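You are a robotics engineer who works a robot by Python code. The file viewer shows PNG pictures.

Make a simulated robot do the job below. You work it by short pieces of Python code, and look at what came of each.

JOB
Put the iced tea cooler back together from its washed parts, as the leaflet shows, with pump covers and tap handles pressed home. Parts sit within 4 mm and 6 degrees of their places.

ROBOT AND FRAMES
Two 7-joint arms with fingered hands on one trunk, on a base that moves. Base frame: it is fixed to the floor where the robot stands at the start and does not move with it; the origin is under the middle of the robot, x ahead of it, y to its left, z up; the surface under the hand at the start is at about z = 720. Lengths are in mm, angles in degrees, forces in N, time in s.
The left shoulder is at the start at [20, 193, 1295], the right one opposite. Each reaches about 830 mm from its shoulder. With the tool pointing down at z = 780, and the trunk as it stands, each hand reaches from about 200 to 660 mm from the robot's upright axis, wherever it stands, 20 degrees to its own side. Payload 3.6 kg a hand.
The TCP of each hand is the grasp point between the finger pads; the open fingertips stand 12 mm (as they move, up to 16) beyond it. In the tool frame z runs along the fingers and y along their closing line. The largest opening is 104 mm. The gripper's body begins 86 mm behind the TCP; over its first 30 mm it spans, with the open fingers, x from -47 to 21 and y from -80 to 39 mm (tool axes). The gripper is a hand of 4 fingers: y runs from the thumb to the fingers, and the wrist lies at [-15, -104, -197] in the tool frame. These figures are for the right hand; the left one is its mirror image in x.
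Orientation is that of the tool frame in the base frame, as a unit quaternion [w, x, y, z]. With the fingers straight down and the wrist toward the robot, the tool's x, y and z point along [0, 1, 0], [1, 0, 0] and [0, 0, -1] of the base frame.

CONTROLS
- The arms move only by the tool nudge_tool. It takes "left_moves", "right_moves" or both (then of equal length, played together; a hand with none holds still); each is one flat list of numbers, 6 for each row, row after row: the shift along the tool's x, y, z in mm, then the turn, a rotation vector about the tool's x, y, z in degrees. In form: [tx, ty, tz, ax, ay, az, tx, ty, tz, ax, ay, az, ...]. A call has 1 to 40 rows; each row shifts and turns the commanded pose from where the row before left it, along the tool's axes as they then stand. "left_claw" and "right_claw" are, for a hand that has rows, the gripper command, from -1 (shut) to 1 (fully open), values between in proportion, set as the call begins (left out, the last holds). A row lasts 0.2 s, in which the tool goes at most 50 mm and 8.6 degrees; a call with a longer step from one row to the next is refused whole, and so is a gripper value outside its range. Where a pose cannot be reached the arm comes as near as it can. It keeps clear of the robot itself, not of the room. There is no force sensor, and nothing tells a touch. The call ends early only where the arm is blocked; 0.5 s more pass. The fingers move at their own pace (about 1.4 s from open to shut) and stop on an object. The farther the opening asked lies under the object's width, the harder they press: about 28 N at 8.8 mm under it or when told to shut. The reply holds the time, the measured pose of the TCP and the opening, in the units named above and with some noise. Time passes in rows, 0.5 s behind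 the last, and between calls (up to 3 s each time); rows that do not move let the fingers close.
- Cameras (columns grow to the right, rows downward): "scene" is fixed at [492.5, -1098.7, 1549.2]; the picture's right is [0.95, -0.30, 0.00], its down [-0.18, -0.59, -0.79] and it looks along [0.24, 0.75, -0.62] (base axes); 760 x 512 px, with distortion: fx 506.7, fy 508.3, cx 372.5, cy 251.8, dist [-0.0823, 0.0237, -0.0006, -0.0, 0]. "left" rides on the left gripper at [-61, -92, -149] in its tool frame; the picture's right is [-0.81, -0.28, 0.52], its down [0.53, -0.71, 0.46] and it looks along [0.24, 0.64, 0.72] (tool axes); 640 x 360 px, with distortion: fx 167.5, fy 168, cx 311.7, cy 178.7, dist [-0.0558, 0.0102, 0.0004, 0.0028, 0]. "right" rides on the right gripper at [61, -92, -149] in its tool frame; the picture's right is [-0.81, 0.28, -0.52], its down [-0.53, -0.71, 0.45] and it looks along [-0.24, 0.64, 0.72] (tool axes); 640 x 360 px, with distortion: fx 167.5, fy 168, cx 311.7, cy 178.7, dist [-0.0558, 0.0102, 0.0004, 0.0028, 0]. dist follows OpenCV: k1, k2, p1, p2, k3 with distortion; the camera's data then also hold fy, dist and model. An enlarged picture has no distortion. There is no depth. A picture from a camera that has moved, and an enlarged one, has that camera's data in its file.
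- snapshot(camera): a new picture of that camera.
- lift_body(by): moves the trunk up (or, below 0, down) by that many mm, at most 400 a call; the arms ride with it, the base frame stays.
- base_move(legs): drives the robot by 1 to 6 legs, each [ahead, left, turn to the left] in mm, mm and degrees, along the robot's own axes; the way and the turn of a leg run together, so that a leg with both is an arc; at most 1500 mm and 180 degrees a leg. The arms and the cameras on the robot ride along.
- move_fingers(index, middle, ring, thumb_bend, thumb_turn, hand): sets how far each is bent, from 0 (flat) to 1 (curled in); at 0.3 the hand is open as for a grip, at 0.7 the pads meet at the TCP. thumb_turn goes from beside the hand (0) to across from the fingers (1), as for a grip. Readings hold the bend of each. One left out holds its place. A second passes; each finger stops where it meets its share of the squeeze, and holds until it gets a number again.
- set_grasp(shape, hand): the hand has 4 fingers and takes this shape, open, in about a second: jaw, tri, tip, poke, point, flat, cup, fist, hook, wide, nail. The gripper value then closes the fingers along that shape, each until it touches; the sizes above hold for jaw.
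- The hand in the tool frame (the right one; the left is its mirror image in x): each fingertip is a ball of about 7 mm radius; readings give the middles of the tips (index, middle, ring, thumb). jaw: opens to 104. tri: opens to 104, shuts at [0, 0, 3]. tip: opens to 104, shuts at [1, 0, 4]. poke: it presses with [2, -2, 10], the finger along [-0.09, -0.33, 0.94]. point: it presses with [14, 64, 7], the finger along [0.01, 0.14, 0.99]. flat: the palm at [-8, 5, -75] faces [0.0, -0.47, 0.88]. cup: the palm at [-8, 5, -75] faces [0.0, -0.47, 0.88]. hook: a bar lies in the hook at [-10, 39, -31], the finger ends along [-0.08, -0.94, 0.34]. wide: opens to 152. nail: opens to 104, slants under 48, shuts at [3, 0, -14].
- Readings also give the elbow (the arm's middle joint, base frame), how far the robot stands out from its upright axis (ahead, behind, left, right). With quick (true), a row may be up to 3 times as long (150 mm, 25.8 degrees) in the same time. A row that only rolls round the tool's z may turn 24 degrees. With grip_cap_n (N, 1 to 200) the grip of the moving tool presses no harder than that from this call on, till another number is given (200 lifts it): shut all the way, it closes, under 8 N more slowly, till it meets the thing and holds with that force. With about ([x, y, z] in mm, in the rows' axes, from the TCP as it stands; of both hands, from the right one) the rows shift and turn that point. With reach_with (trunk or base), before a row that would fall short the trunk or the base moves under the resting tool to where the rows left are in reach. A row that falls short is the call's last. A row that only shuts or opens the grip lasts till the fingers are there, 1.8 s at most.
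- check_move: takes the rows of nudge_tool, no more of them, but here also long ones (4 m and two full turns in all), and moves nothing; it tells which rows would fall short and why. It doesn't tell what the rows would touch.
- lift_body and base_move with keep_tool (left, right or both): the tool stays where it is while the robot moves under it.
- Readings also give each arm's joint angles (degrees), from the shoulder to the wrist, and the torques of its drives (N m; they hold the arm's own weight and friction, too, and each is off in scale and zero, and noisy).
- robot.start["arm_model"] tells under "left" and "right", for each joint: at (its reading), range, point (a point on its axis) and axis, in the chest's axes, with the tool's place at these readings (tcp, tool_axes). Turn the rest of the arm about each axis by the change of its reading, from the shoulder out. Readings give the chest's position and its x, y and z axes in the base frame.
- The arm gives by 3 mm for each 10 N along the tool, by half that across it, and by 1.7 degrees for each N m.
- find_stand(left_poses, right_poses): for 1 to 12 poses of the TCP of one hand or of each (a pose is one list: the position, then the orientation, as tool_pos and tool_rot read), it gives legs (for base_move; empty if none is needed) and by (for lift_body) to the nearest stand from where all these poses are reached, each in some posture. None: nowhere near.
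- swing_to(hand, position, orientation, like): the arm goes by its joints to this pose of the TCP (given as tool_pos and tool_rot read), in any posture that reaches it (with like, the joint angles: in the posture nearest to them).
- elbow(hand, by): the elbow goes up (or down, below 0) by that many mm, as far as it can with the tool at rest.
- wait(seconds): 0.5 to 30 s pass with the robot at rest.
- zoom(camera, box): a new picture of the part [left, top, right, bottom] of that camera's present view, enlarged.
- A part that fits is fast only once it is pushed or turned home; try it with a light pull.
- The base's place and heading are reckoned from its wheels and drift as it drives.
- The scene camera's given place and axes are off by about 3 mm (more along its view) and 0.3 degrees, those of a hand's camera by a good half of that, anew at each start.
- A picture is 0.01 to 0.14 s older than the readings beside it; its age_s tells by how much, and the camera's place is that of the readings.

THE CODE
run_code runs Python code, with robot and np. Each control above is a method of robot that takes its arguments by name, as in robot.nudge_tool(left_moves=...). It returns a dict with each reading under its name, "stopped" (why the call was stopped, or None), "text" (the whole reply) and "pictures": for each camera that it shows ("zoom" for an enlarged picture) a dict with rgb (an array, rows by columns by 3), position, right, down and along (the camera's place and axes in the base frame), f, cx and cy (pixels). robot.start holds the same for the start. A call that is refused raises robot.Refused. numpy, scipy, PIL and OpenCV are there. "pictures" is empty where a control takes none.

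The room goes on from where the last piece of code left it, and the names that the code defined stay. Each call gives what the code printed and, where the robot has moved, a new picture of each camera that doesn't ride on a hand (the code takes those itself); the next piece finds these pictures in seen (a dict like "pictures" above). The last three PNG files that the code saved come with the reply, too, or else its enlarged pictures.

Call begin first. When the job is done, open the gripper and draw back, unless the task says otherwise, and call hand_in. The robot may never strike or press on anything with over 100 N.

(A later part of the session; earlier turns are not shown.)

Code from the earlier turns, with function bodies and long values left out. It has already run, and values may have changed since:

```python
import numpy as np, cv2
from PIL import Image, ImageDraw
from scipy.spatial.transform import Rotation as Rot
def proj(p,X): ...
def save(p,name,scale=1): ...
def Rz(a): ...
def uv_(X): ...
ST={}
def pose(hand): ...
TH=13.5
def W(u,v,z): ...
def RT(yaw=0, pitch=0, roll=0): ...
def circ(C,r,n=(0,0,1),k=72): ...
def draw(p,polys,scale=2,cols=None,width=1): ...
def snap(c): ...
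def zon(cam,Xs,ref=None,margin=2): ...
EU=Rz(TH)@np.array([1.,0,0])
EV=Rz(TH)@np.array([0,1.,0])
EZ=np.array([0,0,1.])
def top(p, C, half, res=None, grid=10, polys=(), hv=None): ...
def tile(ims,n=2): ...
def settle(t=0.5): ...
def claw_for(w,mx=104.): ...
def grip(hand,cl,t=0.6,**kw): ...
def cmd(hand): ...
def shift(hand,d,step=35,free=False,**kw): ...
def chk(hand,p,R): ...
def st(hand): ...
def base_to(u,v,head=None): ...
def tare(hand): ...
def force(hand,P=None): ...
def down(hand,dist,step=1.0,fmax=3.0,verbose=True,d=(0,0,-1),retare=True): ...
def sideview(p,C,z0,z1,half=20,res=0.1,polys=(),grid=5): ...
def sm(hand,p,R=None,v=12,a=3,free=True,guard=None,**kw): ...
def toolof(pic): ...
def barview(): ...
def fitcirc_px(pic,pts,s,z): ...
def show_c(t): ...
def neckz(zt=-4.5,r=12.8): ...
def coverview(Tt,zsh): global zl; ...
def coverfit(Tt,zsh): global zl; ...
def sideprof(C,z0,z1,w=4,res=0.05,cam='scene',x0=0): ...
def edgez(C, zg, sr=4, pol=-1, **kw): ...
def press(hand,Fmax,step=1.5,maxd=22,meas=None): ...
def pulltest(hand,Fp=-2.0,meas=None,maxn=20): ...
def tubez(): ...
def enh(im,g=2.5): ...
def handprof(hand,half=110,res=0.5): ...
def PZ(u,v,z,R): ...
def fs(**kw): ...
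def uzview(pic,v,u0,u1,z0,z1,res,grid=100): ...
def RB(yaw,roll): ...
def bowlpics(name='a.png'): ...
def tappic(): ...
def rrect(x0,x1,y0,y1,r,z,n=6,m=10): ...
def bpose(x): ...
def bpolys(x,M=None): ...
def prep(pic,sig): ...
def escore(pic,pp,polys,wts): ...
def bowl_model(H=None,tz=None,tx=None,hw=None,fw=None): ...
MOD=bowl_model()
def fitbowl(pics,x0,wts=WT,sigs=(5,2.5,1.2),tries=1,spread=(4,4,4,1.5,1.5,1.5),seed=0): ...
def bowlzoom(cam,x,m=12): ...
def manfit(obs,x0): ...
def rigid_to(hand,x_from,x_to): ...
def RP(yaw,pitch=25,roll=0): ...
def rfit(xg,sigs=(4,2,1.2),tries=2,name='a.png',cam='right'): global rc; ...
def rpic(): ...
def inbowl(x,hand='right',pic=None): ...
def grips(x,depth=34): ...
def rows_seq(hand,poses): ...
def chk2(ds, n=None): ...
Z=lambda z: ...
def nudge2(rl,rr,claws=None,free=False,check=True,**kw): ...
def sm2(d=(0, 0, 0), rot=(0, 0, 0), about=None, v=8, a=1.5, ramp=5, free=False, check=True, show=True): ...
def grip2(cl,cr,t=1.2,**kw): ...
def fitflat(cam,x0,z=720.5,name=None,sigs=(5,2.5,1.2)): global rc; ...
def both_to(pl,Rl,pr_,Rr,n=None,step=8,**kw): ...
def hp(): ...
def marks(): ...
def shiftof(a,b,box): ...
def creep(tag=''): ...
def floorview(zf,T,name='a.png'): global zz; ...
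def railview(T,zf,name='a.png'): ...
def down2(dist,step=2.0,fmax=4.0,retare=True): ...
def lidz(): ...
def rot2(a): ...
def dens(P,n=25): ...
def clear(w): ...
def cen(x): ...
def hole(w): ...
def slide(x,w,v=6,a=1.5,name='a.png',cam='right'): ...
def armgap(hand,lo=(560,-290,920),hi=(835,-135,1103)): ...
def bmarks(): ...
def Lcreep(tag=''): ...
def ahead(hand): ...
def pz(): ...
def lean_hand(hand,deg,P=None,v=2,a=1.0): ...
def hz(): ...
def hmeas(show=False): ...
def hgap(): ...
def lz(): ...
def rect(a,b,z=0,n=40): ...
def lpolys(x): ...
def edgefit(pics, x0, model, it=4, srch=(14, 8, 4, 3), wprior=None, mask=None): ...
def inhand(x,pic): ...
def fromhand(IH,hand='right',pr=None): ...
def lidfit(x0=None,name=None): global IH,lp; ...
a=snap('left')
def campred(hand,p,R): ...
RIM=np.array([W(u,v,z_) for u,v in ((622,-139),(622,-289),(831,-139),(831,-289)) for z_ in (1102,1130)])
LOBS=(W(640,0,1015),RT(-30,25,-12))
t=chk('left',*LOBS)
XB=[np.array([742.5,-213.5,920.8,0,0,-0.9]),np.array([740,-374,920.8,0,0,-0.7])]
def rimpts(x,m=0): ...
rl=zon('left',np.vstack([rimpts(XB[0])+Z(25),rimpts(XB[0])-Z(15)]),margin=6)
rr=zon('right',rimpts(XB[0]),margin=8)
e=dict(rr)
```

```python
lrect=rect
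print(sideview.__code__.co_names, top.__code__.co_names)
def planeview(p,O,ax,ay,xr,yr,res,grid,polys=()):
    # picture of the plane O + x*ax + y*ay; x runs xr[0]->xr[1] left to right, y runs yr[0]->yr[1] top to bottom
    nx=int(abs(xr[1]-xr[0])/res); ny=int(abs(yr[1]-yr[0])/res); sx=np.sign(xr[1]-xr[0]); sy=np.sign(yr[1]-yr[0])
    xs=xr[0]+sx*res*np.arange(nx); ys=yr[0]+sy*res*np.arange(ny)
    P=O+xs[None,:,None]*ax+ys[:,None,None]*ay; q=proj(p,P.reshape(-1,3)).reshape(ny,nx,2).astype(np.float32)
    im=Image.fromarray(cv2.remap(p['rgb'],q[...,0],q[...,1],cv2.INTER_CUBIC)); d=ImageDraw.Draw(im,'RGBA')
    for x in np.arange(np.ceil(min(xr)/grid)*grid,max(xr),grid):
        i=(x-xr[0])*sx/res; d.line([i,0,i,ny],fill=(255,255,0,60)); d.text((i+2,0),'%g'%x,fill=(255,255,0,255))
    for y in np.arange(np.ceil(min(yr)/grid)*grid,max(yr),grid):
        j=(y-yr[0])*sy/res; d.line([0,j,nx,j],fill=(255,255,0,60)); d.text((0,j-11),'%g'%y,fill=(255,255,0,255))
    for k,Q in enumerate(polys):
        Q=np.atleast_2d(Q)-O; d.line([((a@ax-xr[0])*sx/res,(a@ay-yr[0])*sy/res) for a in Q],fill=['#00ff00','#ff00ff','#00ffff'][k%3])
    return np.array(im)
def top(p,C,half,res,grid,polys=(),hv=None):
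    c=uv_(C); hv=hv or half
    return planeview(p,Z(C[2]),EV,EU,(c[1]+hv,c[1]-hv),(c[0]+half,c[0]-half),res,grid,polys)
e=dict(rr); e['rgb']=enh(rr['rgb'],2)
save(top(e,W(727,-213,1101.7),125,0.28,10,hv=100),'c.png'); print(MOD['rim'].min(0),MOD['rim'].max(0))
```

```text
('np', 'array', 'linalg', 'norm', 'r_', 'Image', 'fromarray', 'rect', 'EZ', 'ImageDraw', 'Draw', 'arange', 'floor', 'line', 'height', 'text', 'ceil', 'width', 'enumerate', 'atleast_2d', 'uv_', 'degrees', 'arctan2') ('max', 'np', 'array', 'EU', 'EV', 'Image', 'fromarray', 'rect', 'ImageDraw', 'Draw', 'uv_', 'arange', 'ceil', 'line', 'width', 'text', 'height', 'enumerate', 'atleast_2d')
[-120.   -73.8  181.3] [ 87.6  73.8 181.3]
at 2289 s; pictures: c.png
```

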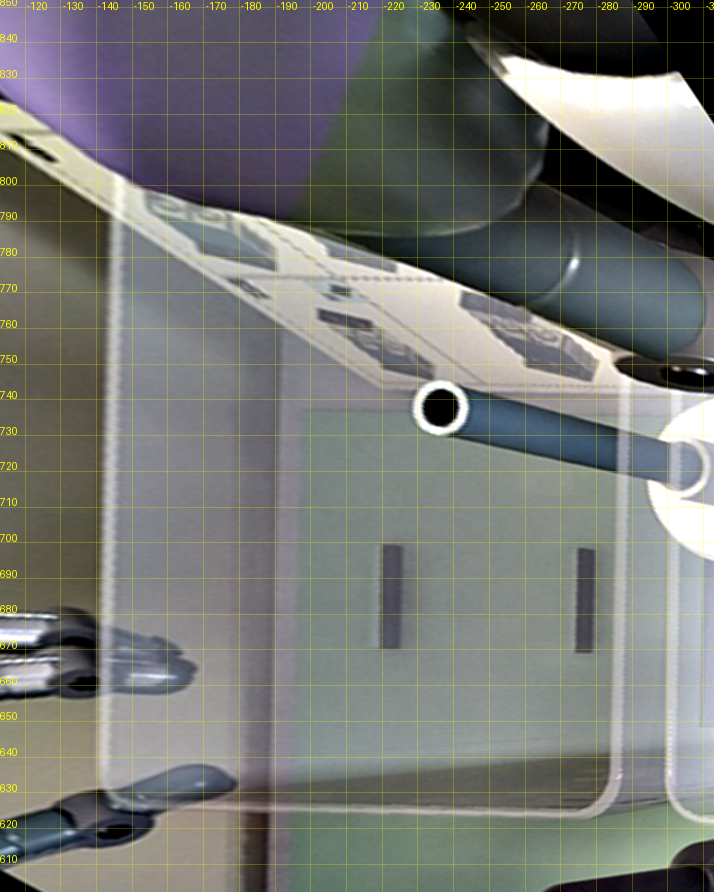

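```python
def sideview(p,C,z0,z1,half,res,polys=(),grid=5):
    dv=np.r_[(np.array(C)-p['position'])[:2],0]; dv/=np.linalg.norm(dv); rg=np.cross(dv,EZ)
    return planeview(p,np.r_[C[:2],0],rg,EZ,(-half,half),(z1,z0),res,grid,polys),rg
def lid_to(xt,v=8,a=1.2,hand='right'):
    Ct,Rt=bpose(np.array(xt,float)); C,Rb=bpose(fromhand(IH,pr=pose(hand))); p,R=cmd(hand); pm,Rm=pose(hand)
    C=p+R@IH[0]; Rb=R@IH[1]
    D=Rt@Rb.T; pn=Ct+D@(p-C); t=chk(hand,pn,D@R); assert 'every row' in t,t
    sm(hand,pn,D@R,v=v,a=a,free=False)
xl=lidfit()
lid_to([728.5,-213.7,1148,0,0,-1.1],v=10); xl=lidfit(); st('right')
lid_to([728.5,-213.7,1127,0,0,-1.1],v=4); xl=lidfit(name='b.png'); st('right')
def lobs(i,name='a.png',zl=1127):
    global rl
    rl=zon('left',np.vstack([rimpts(XB[i])+Z(zl-1100),rimpts(XB[i])-Z(15)]),margin=4); e=dict(rl); e['rgb']=enh(rl['rgb'],1.6); save(e['rgb'],name,2)
lobs(0)
```

```text
t 2288 lid [727.5, -442.2, 1150.3, -0.2, -2.0, -2.8] 112 151 in hand [-0.2 -0.7 15.3] normal [1.8 0.5]
t 2295 lid [731.9, -215.1, 1149.1, 0.8, 0.6, -0.3] 128 152 in hand [-1.6 -1.5 15. ] normal [ 1.1 -0. ]
right [ 730.8 -213.5 1163.5] err [ 2.1 -0.4  0.2] [ 0.1 -0.2 -0. ] w 17.3 q [111  -5 -94  59 121 -59 -32] elb [ 598 -564 1348]
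t 2297 lid [729.7, -213.7, 1126.9, -0.6, 0.7, -0.4] 130 154 in hand [-1.4 -1.5 15.1] normal [0.1 0.7]
right [ 728.4 -212.4 1142.4] err [ 1.3 -0.2  0.4] [ 0.1 -0.2 -0.2] w 16.9 q [109  -5 -95  61 119 -56 -30] elb [ 603 -566 1341]
at 2297 s; pictures: scene, b.png, a.png
```

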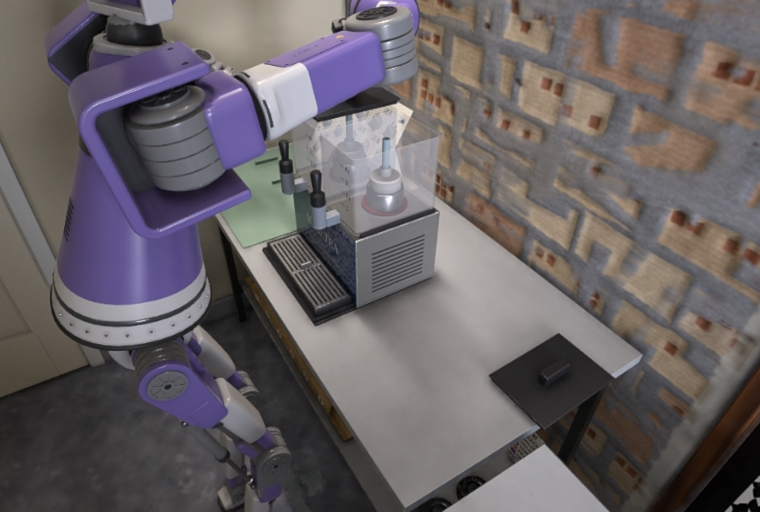

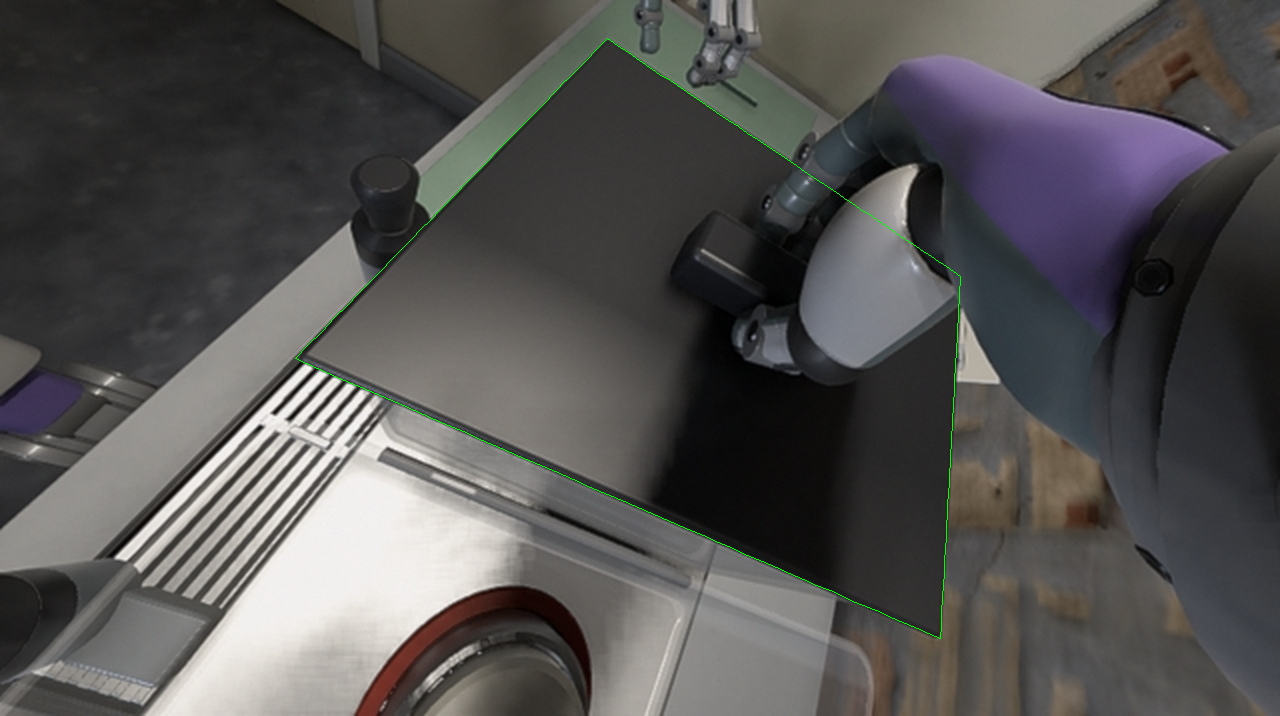

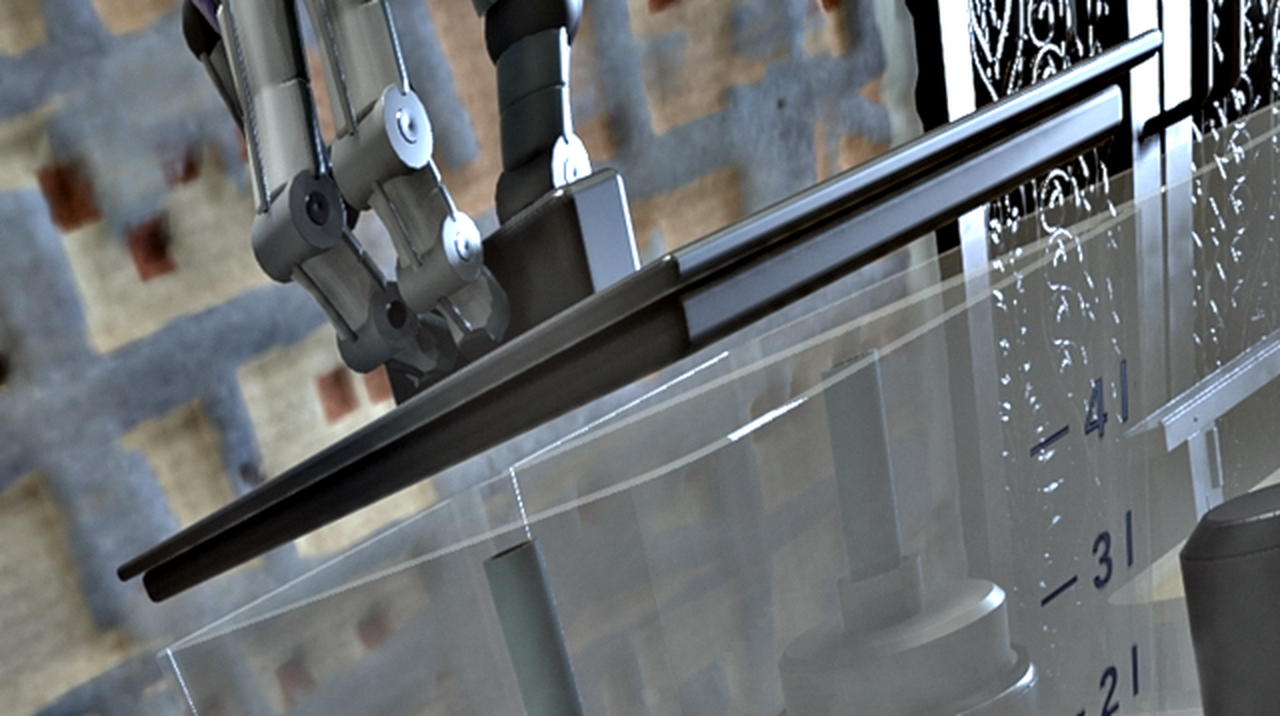

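```python
def corners(i,z0=1085,z1=1135,name='a.png',cam='left',which=((105,75),(-105,-75),(-105,75))):
    C,Rb=bpose(XB[i]); ims=[]; out=[]
    for a,b in which:
        P=C+Rb@np.array([a-15.5,b,0]); zz=zon(cam,np.vstack([circ(np.r_[P[:2],z0],22),circ(np.r_[P[:2],z1],22)])); zz['rgb']=enh(zz['rgb'],1.6)
        im,rg=sideview(zz,P,z0,z1,22,0.1); ims.append(im); out.append(uv_(rg)[:2].round(2).tolist())
    print(out); save(tile(ims,len(ims)),name)
corners(0)
e=zon('right',np.array([W(u,v,1101) for u in (610,845) for v in (-310,-270)])); e['rgb']=enh(e['rgb'],2); print('cam',uv_(e['position']))
save(tile([top(e,W(727,-290,1100.5),122,0.25,5,hv=25),top(e,W(727,-290,1125),122,0.25,5,hv=25)],2),'b.png')
```

```text
[[-0.48, -0.88], [-0.93, -0.36], [-0.81, -0.58]]
cam [ 671.1 -305.1 1295.9]
at 2297 s; pictures: a.png, b.png
```

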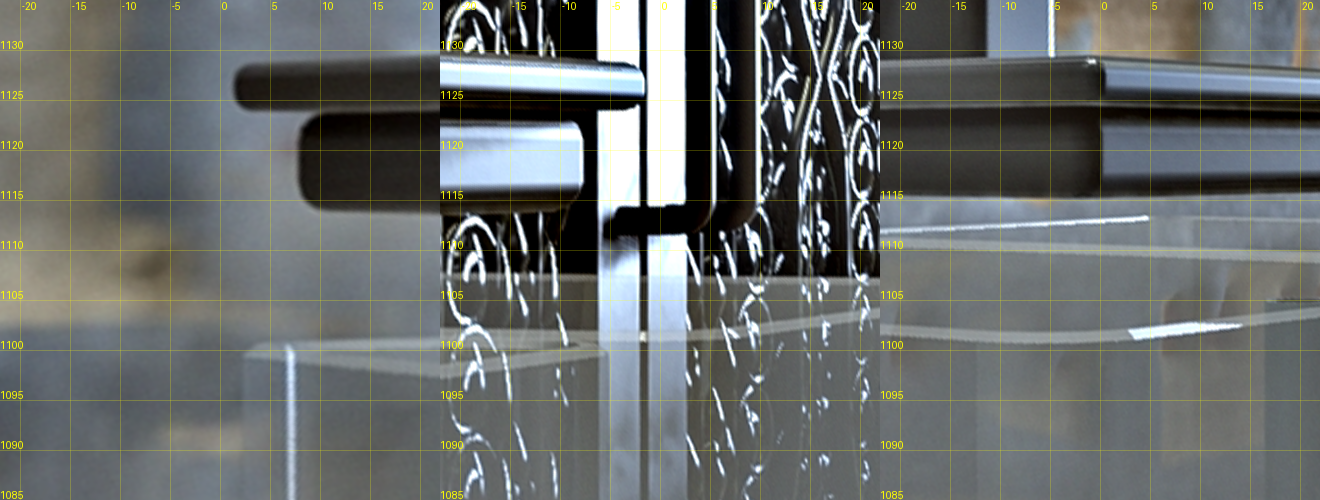

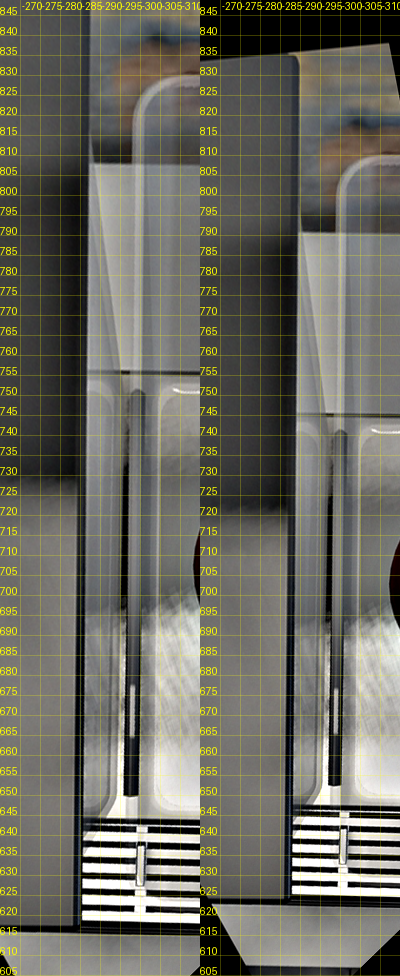

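```python
xl=lidfit()
p,R=cmd('right'); D=Rz(TH)@Rot.from_rotvec(np.radians([0.3,-0.5,-0.3])).as_matrix()@Rz(-TH); C,_=bpose(xl)
sm('right',C+D@(p-C)+W(0,3,-9),D@R,v=3,a=0.6,free=False); xl=lidfit()
corners(0,1088,1125)
e=zon('right',np.array([W(u,v,1101) for u in (610,845) for v in (-310,-270)])); e['rgb']=enh(e['rgb'],2); print('cam',uv_(e['position']))
save(np.rot90(top(e,W(727,-290,1100.5),122,0.18,5,hv=20)).copy(),'b.png')
```

```text
t 2297 lid [729.7, -213.7, 1127.0, -0.6, 0.8, -0.4] 129 153 in hand [-1.4 -1.5 15. ] normal [0.  0.8]
t 2299 lid [729.2, -210.3, 1117.8, 0.1, 0.3, -0.3] 127 152 in hand [-1.5 -1.3 15.3] normal [0.2 0.5]
[[-0.48, -0.88], [-0.93, -0.36], [-0.81, -0.58]]
cam [ 670.  -303.1 1286.2]
at 2299 s; pictures: scene, a.png, b.png
```

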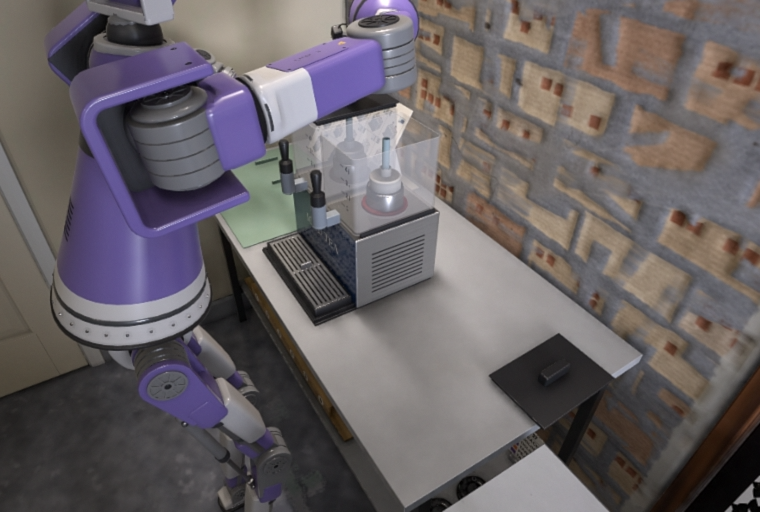

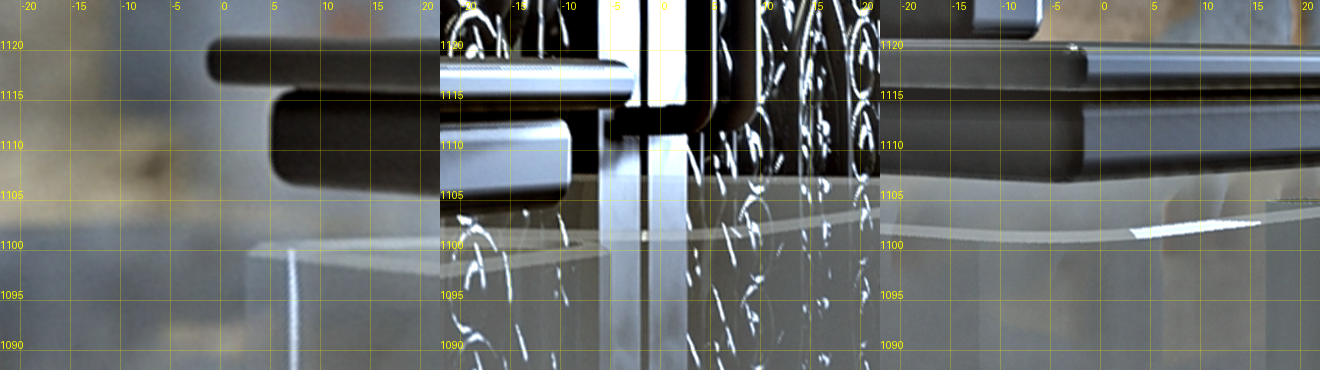

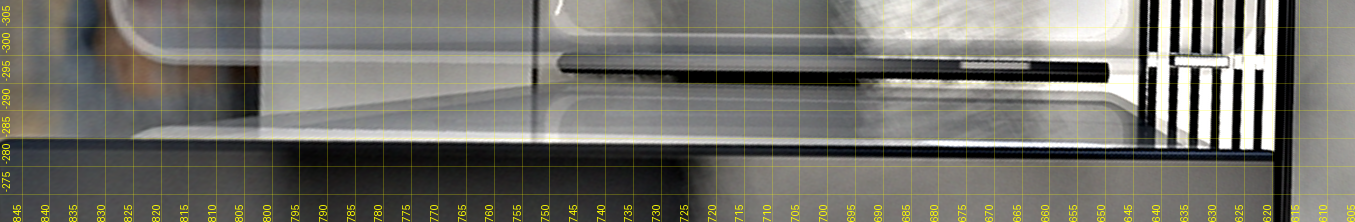

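```python
p,R=cmd('right'); C,_=bpose(xl); D=Rz(-0.25)
sm('right',C+D@(p-C)+W(-0.2,-0.2,-2),D@R,v=2,a=0.5,free=False)
tare('right')
for k in range(10):
    shift('right',Z(-1.5),step=0.75,check=False); F=force('right'); print('cmd %.1f z %.1f'%(cmd('right')[0][2],pose('right')[0][2]),uv_(F),end=' '); xl=lidfit()
    if F[2]>3.5: break
corners(0,1085,1122)
```

```text
cmd 1129.5 z 1129.1 [ 0.2  1.2 -1.2] t 2301 lid [731.0, -210.6, 1115.2, 0.9, 1.2, -2.0] 134 155 in hand [-1.  -1.2 15.1] normal [-0.7 -0.2]
cmd 1128.0 z 1127.9 [ 0.1  0.7 -0.4] t 2301 lid [729.0, -210.9, 1112.8, 0.7, 0.9, -1.9] 132 154 in hand [-1.1 -1.2 15. ] normal [-0.3 -0.1]
cmd 1126.5 z 1127.2 [-0.1 -0.3  0.7] t 2302 lid [729.0, -211.2, 1111.2, 0.7, 0.1, -1.9] 127 153 in hand [-1.2 -1.3 15.1] normal [ 0.5 -0.1]
cmd 1125.0 z 1125.8 [-0.1 -0.5  0.9] t 2303 lid [729.5, -210.7, 1110.5, 0.3, -0.2, -1.8] 127 152 in hand [-1.4 -1.3 15. ] normal [0.8 0.3]
cmd 1123.5 z 1124.6 [ 0.   0.8 -0.2] t 2304 lid [728.8, -211.3, 1110.9, 0.9, 1.1, -1.1] 123 154 in hand [-1.1 -1.1 15.2] normal [-0.6 -0.3]
cmd 1122.0 z 1124.6 [-0.4  0.3 -0.4] t 2304 lid [728.2, -210.0, 1107.7, 1.3, 0.2, -1.2] 131 153 in hand [-1.7 -1.2 15. ] normal [ 0.4 -0.7]
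cmd 1120.5 z 1122.4 [-0.2  0.9 -0.4] t 2305 lid [729.5, -211.1, 1105.3, 1.3, 0.0, -0.9] 131 153 in hand [-1.5 -1.2 15.3] normal [ 0.6 -0.7]
cmd 1119.0 z 1120.5 [0.3 0.7 0.5] t 2306 lid [730.0, -210.1, 1103.9, 0.8, 0.6, -0.9] 129 153 in hand [-1.5 -1.3 15. ] normal [-0.  -0.1]
cmd 1117.5 z 1119.4 [0.2 0.9 0.6] t 2306 lid [730.9, -210.8, 1102.9, -0.3, 0.8, -0.8] 132 154 in hand [-1.6 -1.5 14.9] normal [-0.2  0.8]
cmd 1116.0 z 1119.3 [ 0.4 -1.7  3.7] t 2307 lid [730.8, -210.7, 1102.8, -0.5, 0.6, -0.8] 135 154 in hand [-1.6 -1.5 15. ] normal [-0.  1.]
[[-0.48, -0.88], [-0.93, -0.36], [-0.81, -0.58]]
at 2307 s; pictures: scene, a.png
```

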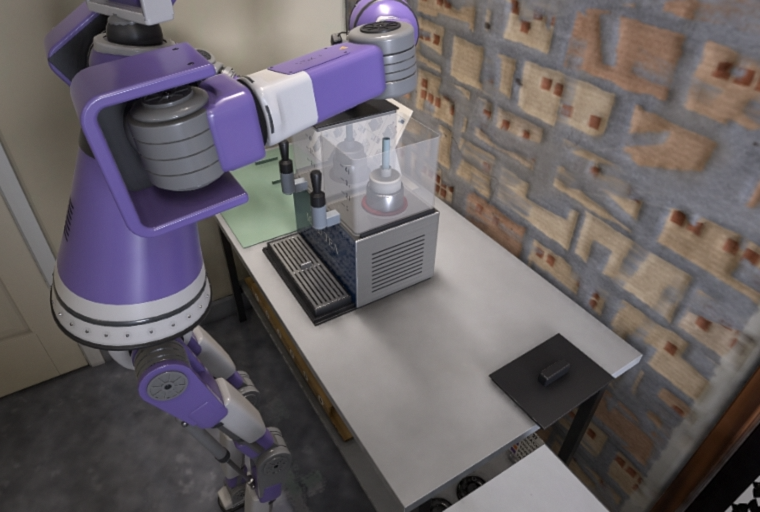

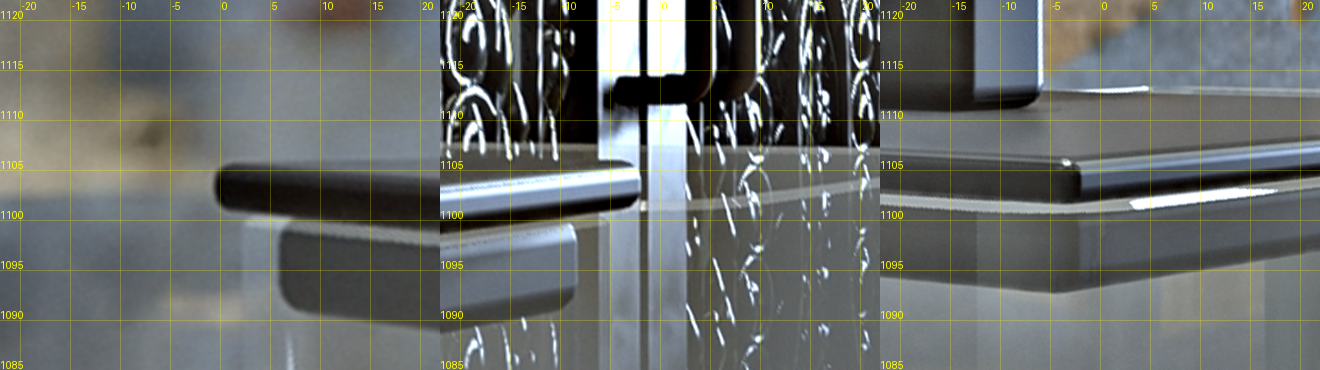

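```python
for k in range(6):
    shift('right',Z(-1.2),step=0.6,check=False); F=force('right'); print('cmd %.1f z %.1f'%(cmd('right')[0][2],pose('right')[0][2]),uv_(F),end=' '); xl=lidfit()
    if F[2]>9: break
p,R=cmd('right'); shift('right',Z(pose('right')[0][2]-p[2]-1.0),step=0.8,check=False)
grip('right',claw_for(26),0.6); grip('right',claw_for(50),0.6)
p,R=cmd('right'); sm('right',p+Z(50),R,v=7)
corners(0,1085,1122)
```

```text
cmd 1114.8 z 1119.4 [1.5 1.3 5.4] t 2308 lid [727.7, -211.6, 1103.3, -0.3, 0.6, -0.8] 133 154 in hand [-1.8 -1.4 14.7] normal [-0.1  1. ]
cmd 1113.6 z 1119.2 [1.2 0.6 6.9] t 2308 lid [727.8, -211.4, 1103.4, -0.4, 0.6, -0.8] 134 153 in hand [-1.8 -1.5 14.4] normal [-0.1  1.1]
cmd 1112.4 z 1117.4 [ 0.9 -1.9  9.2] t 2309 lid [727.8, -212.1, 1103.1, -0.4, 0.7, -0.8] 133 153 in hand [-1.2 -1.9 14.2] normal [-0.1  1.1]
grip 26.8 [[8.3, 19.2, 4.4], [-8.9, 20.6, 4.4], [-24.5, -7.4, -55.3], [0.6, -20.6, 2.8]]
grip 49.1 [[8.8, 32.0, 4.1], [-8.8, 31.8, 4.4], [-24.5, -7.4, -55.3], [0.2, -32.5, 3.5]]
[[-0.47, -0.88], [-0.93, -0.36], [-0.81, -0.59]]
at 2317 s; pictures: scene, a.png
```

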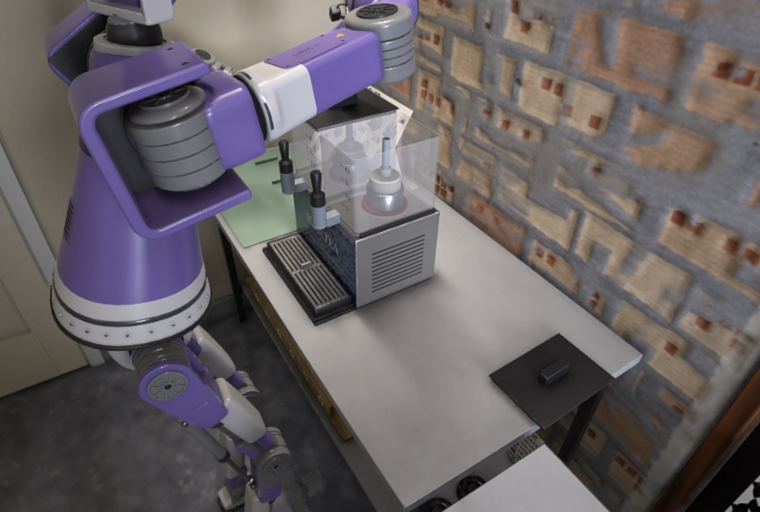

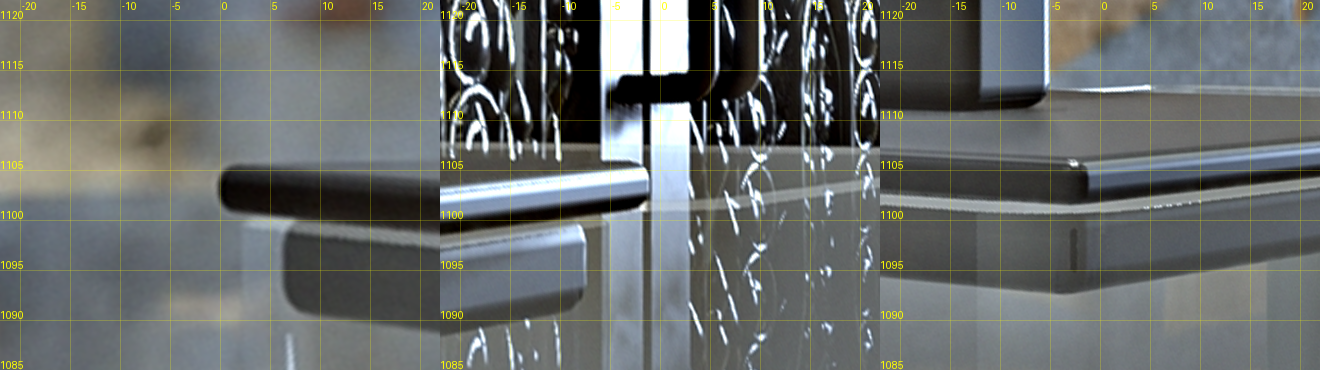

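```python
sm('right',W(720,-600,1170),RT(80),v=22,a=4); sm('right',W(720,-720,960),RT(30),v=20,a=4); sm('right',W(760,-760,880),RT(2),v=15,a=4); st('right')
p_=LOBS[0]+W(-50,63,0); t=chk('left',p_,LOBS[1]); print(t[:200])
if 'every row' in t: sm('left',p_,LOBS[1],v=12); st('left')
```

```text
right [ 760.5 -759.7  881.1] err [0.4 0.3 1. ] [ 0.3 -0.   0. ] w 49.1 q [  77   65 -100   94   41  -32   57] elb [ 432 -889 1231]
every row is in reach
left fingertips at the last pose, as now bent (base frame): [[584.0, 186.0, 1024.0], [588.0, 202.0, 1021.0], [540.0, 242.0, 1055.0], [533.0, 205.0, 999.0]]
left [ 590.2   64.3 1015.1] err [0.2 1.1 0.1] [ 0.  -0.4  0.2] w 41.5 q [ 129  114 -132   86  148  -54  -78] elb [ 217   64 1228]
at 2332 s; pictures: scene
```

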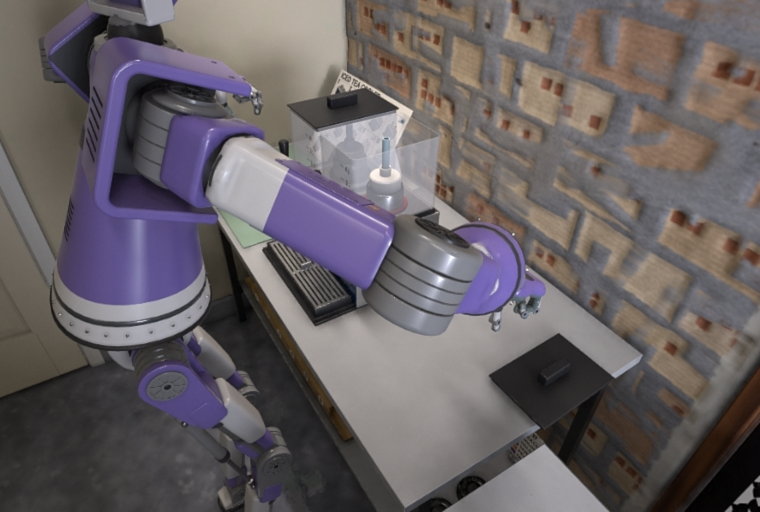

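```python
base_to(328,-490); print(ST['stopped']); st('left')
grip('right',claw_for(96),0.8,grip_cap_n=12)
t=chk('right',W(850,-832,752),RT(1.5)); print(t[:120])
sm('right',W(848,-832,815),RT(1.5),v=12); st('right')
r=snap('right'); zz=zon('right',np.array([W(848+a,-832+b,735) for a in(-125,125) for b in(-95,95)]),r)
x,a,b=edgefit([zz],[846,-832,734.5,0,0,1.5],lrect(104.3,74.4),wprior=np.array([.01,.01,3,3,3,.01]),srch=(24,12,5,3)); print(np.round(x,1),a,b)
C,Rb=bpose(x); save(draw(zz,[C+lrect(104.3,74.4)@Rb.T,C+lrect(34,11,22)@Rb.T],2),'a.png'); XL2=x
```

```text
base [ 329.  -491.1] 13.4
None
left [ 640.1    1.8 1013.7] err [0.2 1.1 0.1] [ 0.  -0.4  0.2] w 41.5 q [ 129  114 -132   86  148  -54  -78] elb [ 265   -1 1231]
grip 92.3 [[9.6, 55.0, 3.8], [-8.6, 54.8, 3.9], [-24.5, -7.4, -55.3], [0.1, -54.4, 2.0]]
every row is in reach
right fingertips at the last pose, as now bent (base frame): [[1071.0, -585.0, 750.0], [1076.0, -6
right [ 848.4 -829.7  817.3] err [0.3 1.7 1.7] [ 0.2 -0.   0.3] w 92.3 q [  72   54 -101   73   44  -22   53] elb [ 525 -916 1193]
[ 844.  -833.9  735.9    0.2    1.     0.6] 114 137
at 2338 s; pictures: scene, a.png
```

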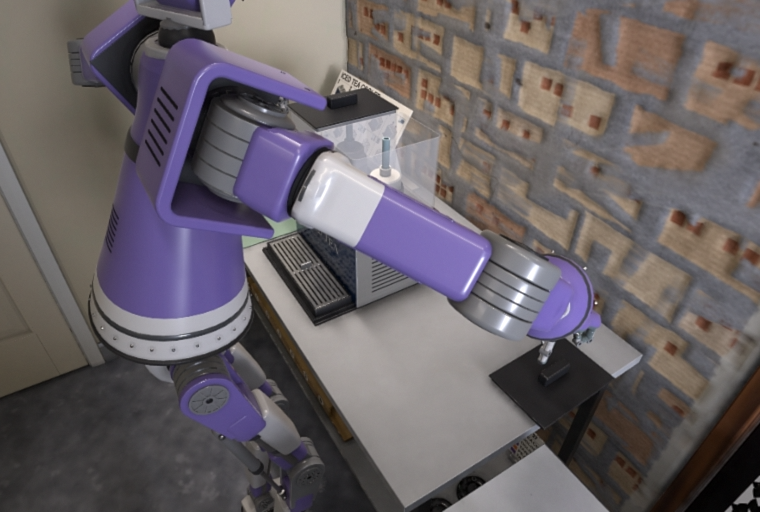

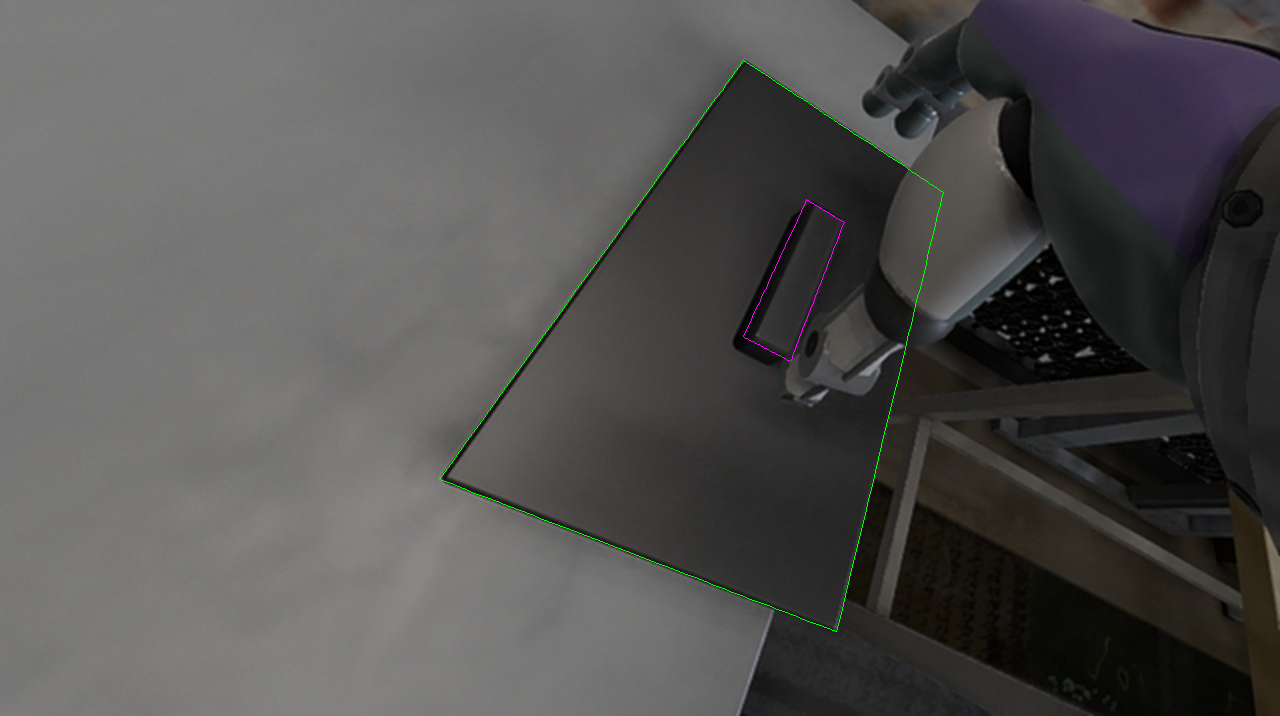

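```python
Rk=RT(0.8); G=W(845,-834.3,0)
sm('right',G+Z(780),Rk,v=8); sm('right',G+Z(751),Rk,v=6); st('right')
grip('right',claw_for(78),0.8,grip_cap_n=11); grip('right',-1,1.2,grip_cap_n=11)
z0=lidz(); sm('right',G+Z(759),Rk,v=3); z1=lidz()
sm('right',W(820,-780,759),Rk,v=8); z2=lidz(); print(ST['right_gripper_width'])
sm('right',W(690,-700,759),Rk,v=9); z3=lidz(); print(ST['right_gripper_width'])
save(tile([z0['rgb'],z1['rgb'],z2['rgb'],z3['rgb']],2),'a.png')
sm('right',W(690,-700,753),Rk,v=3); down('right',3,step=1.0,fmax=3); st('right')
```

```text
right [ 844.  -832.1  752.5] err [-0.9  1.8  1.3] [ 0.2  0.2 -0.1] w 92.3 q [ 64  46 -98  59  42 -15  55] elb [ 533 -885 1151]
grip 79.5 [[9.2, 46.0, 3.8], [-9.1, 45.7, 3.1], [-24.4, -6.7, -56.2], [0.0, -47.5, 2.8]]
grip 61.9 [[8.9, 33.3, 4.0], [-9.4, 39.2, 3.9], [-24.9, -3.2, -65.3], [0.0, -39.7, 3.3]]
61.8
61.8
  cmd z 752.2 z 753.2 err [-1.  -1.4  1. ] F [ 1.2  0.7 -1.8]
  cmd z 751.2 z 752.9 err [-0.8 -1.3  1.7] F [-0.4 -0.5  2.8]
  cmd z 750.2 z 752.9 err [-0.9 -1.3  2.7] F [ 1.6  0.6 -0.3]
right [ 689.  -701.1  752.9] err [-0.9 -1.3  2.7] [-0.  -0.3  0.1] w 61.8 q [ 40  53 -83 102  -4 -48  88] elb [ 454 -912 1115]
at 2360 s; pictures: scene, a.png
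```

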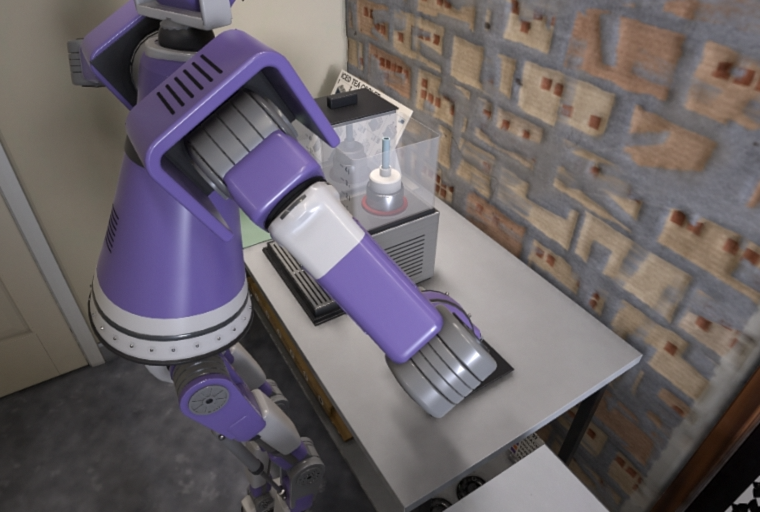

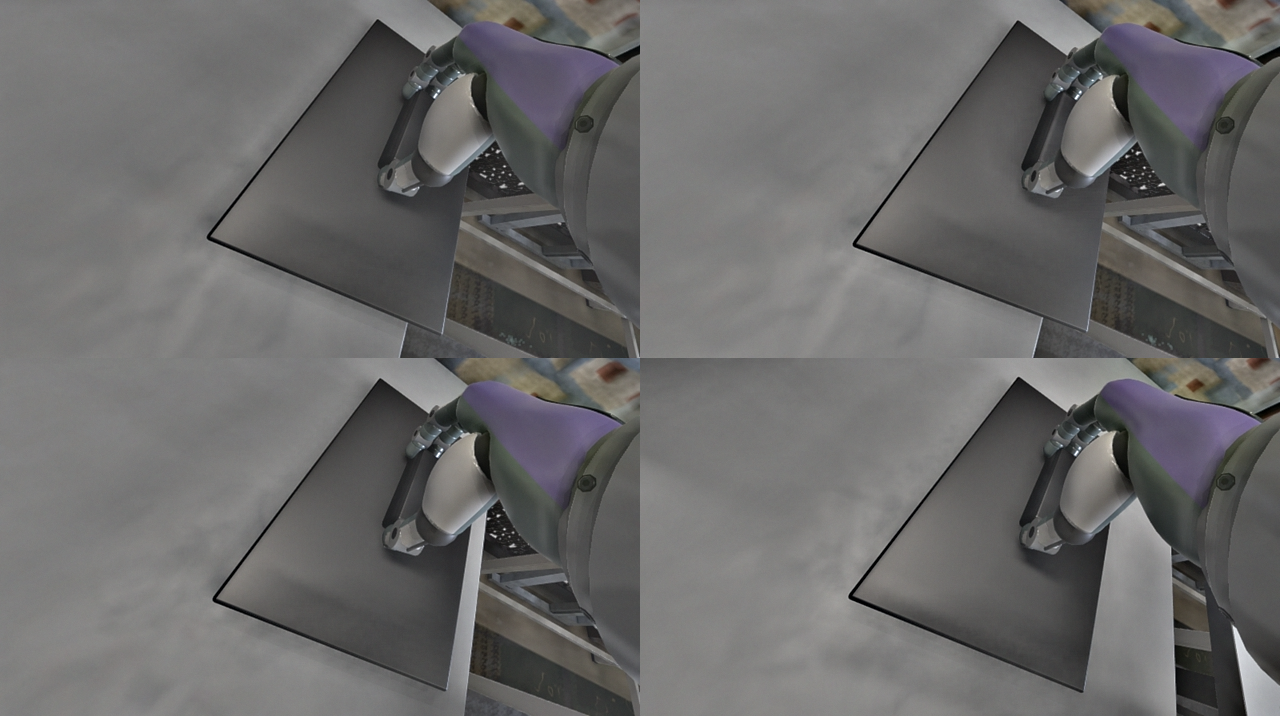

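```python
shift('right',Z(1.0),step=1,check=False)
grip('right',claw_for(76),0.6); grip('right',claw_for(96),0.6)
sm('right',W(690,-700,830),Rk,v=10); grip('right',claw_for(50),0.6)
sm('right',W(690,-700,830),RT(90),v=10,a=4); st('right')
sm('right',W(690,-700,800),RT(90),v=8)
r=snap('right'); zz=zon('right',np.array([W(690+a,-700+b,735) for a in(-125,125) for b in(-95,95)]),r)
x,a,b=edgefit([zz],[690,-702,734.5,0,0,0],lrect(104.3,74.4),wprior=np.array([.01,.01,3,3,3,.01]),srch=(24,12,5,3)); print(np.round(x,1),a,b)
C,Rb=bpose(x); save(draw(zz,[C+lrect(104.3,74.4)@Rb.T,C+lrect(34,11,22)@Rb.T],2),'a.png'); XL2=x
```

```text
grip 76.8 [[7.6, 45.3, 4.6], [-8.9, 45.5, 3.7], [-25.6, -7.5, -56.1], [0.7, -46.5, 3.1]]
grip 97.0 [[7.4, 51.0, 5.0], [-8.9, 55.0, 4.0], [-25.6, -7.5, -56.1], [0.1, -56.1, 3.3]]
grip 50.0 [[8.7, 31.8, 4.1], [-8.9, 32.3, 5.0], [-25.5, -7.3, -55.3], [0.2, -33.1, 3.3]]
right [ 688.4 -699.4  831.2] err [-1.4  0.5  1.1] [ 0.1 -0.3  0.2] w 50.0 q [ 40  54 -54  91  94 -58 -76] elb [ 458 -922 1126]
[ 690.3 -705.6  734.2   -1.4    0.    -1.7] 116 142
at 2378 s; pictures: scene, a.png
```

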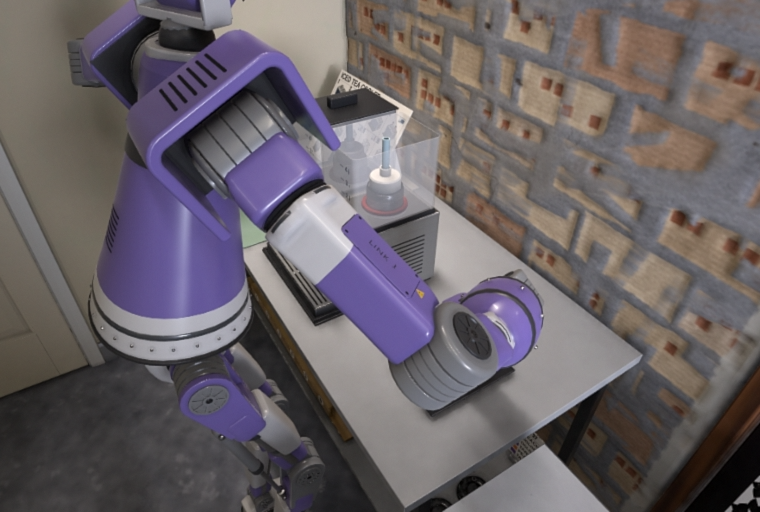

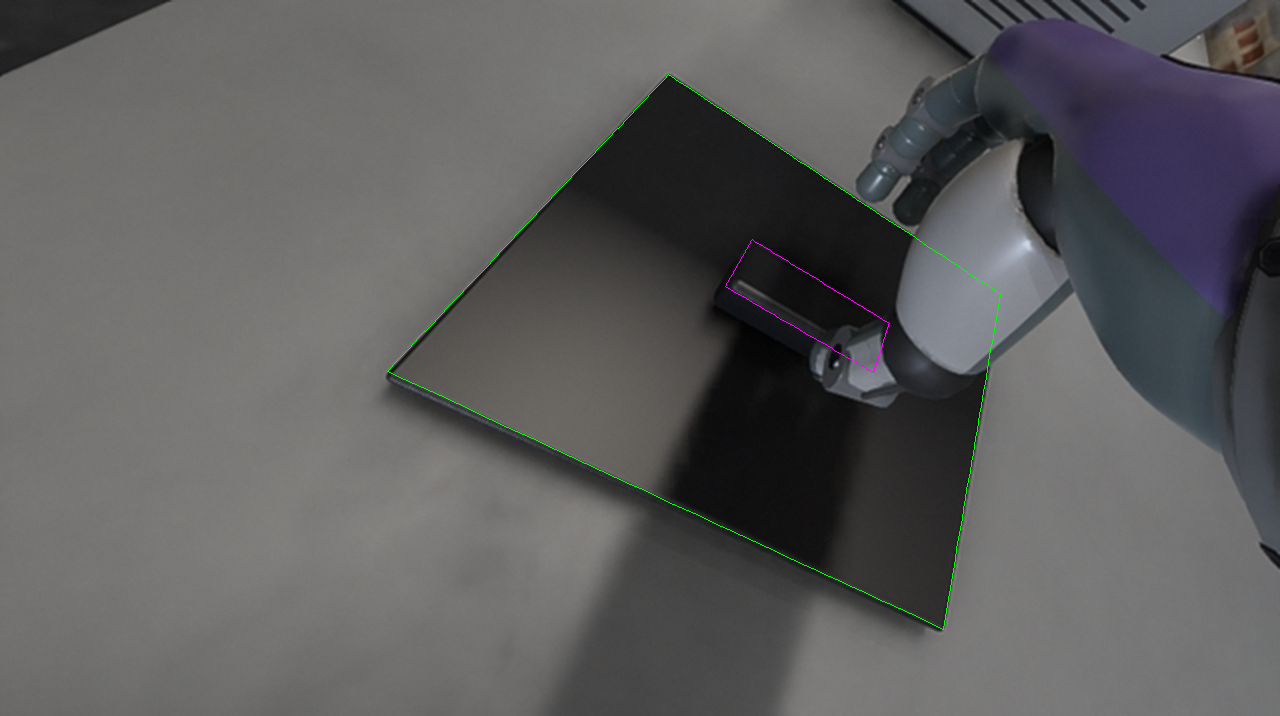

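```python
Rl2=RT(88.3); L2=W(690.8,-705.3,0)
sm('right',L2+Z(770),Rl2,v=6); sm('right',L2+Z(753),Rl2,v=5); down('right',4.5,step=1.5,fmax=4); st('right')
grip('right',claw_for(30),0.6,grip_cap_n=12); grip('right',-1,1.4,grip_cap_n=12)
p,R=cmd('right'); sm('right',p+Z(8),R,v=3); settle(1.0)
xl=lidfit([690.5,-705.5,742,0,0,-1.7],'a.png')
for k in range(2): settle(3.0); xl=lidfit()
print(ST['right_gripper_width'],ST['right_fingertips'])
print(chk('right',W(720,-610,1160),RT(89))[:100]); print(chk('right',W(726,-372,1160),RT(89))[:100])
```

```text
cmd z 751.6 z 752.4 err [-1.1  0.5  0.8] F [-0.6 -0.2  0.4]
  cmd z 750.1 z 749.1 err [-0.6  1.3 -1. ] F [-0.1  0.3  0.1]
  cmd z 748.6 z 749.6 err [0.5 0.8 1. ] F [-0.1  0.   0. ]
right [ 691.3 -704.7  749.6] err [0.5 0.8 1. ] [ 0.1 -0.2  0.1] w 50.0 q [ 37  46 -56  74  96 -54 -88] elb [ 465 -889 1093]
grip 28.6 [[9.3, 21.5, 3.9], [-8.6, 22.3, 4.6], [-25.1, -6.8, -55.0], [0.3, -22.9, 3.1]]
grip 17.0 [[9.3, 14.7, 3.9], [-8.7, 15.3, 4.9], [-25.6, -4.2, -65.7], [-0.4, -16.2, 3.2]]
t 2392 lid [691.4, -703.9, 741.2, -0.6, 0.5, -1.8] 128 154 in hand [ 0.2  0.6 15.4] normal [-0.8  0.7]
t 2394 lid [691.3, -704.0, 741.2, -0.6, 0.6, -1.8] 127 154 in hand [ 0.3  0.6 15.4] normal [-0.8  0.7]
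t 2398 lid [691.3, -704.0, 741.2, -0.6, 0.5, -1.8] 128 154 in hand [ 0.3  0.6 15.4] normal [-0.8  0.7]
17.0 [[9.3, 14.7, 3.9], [-8.7, 15.3, 4.9], [-25.6, -4.2, -65.7], [-0.4, -16.2, 3.2]]
every row is in reach
right fingertips at the last pose, as now bent (base frame): [[830.0, -412.0, 
every row is in reach
right fingertips at the last pose, as now bent (base frame): [[780.0, -179.0,
at 2398 s; pictures: scene, a.png
```

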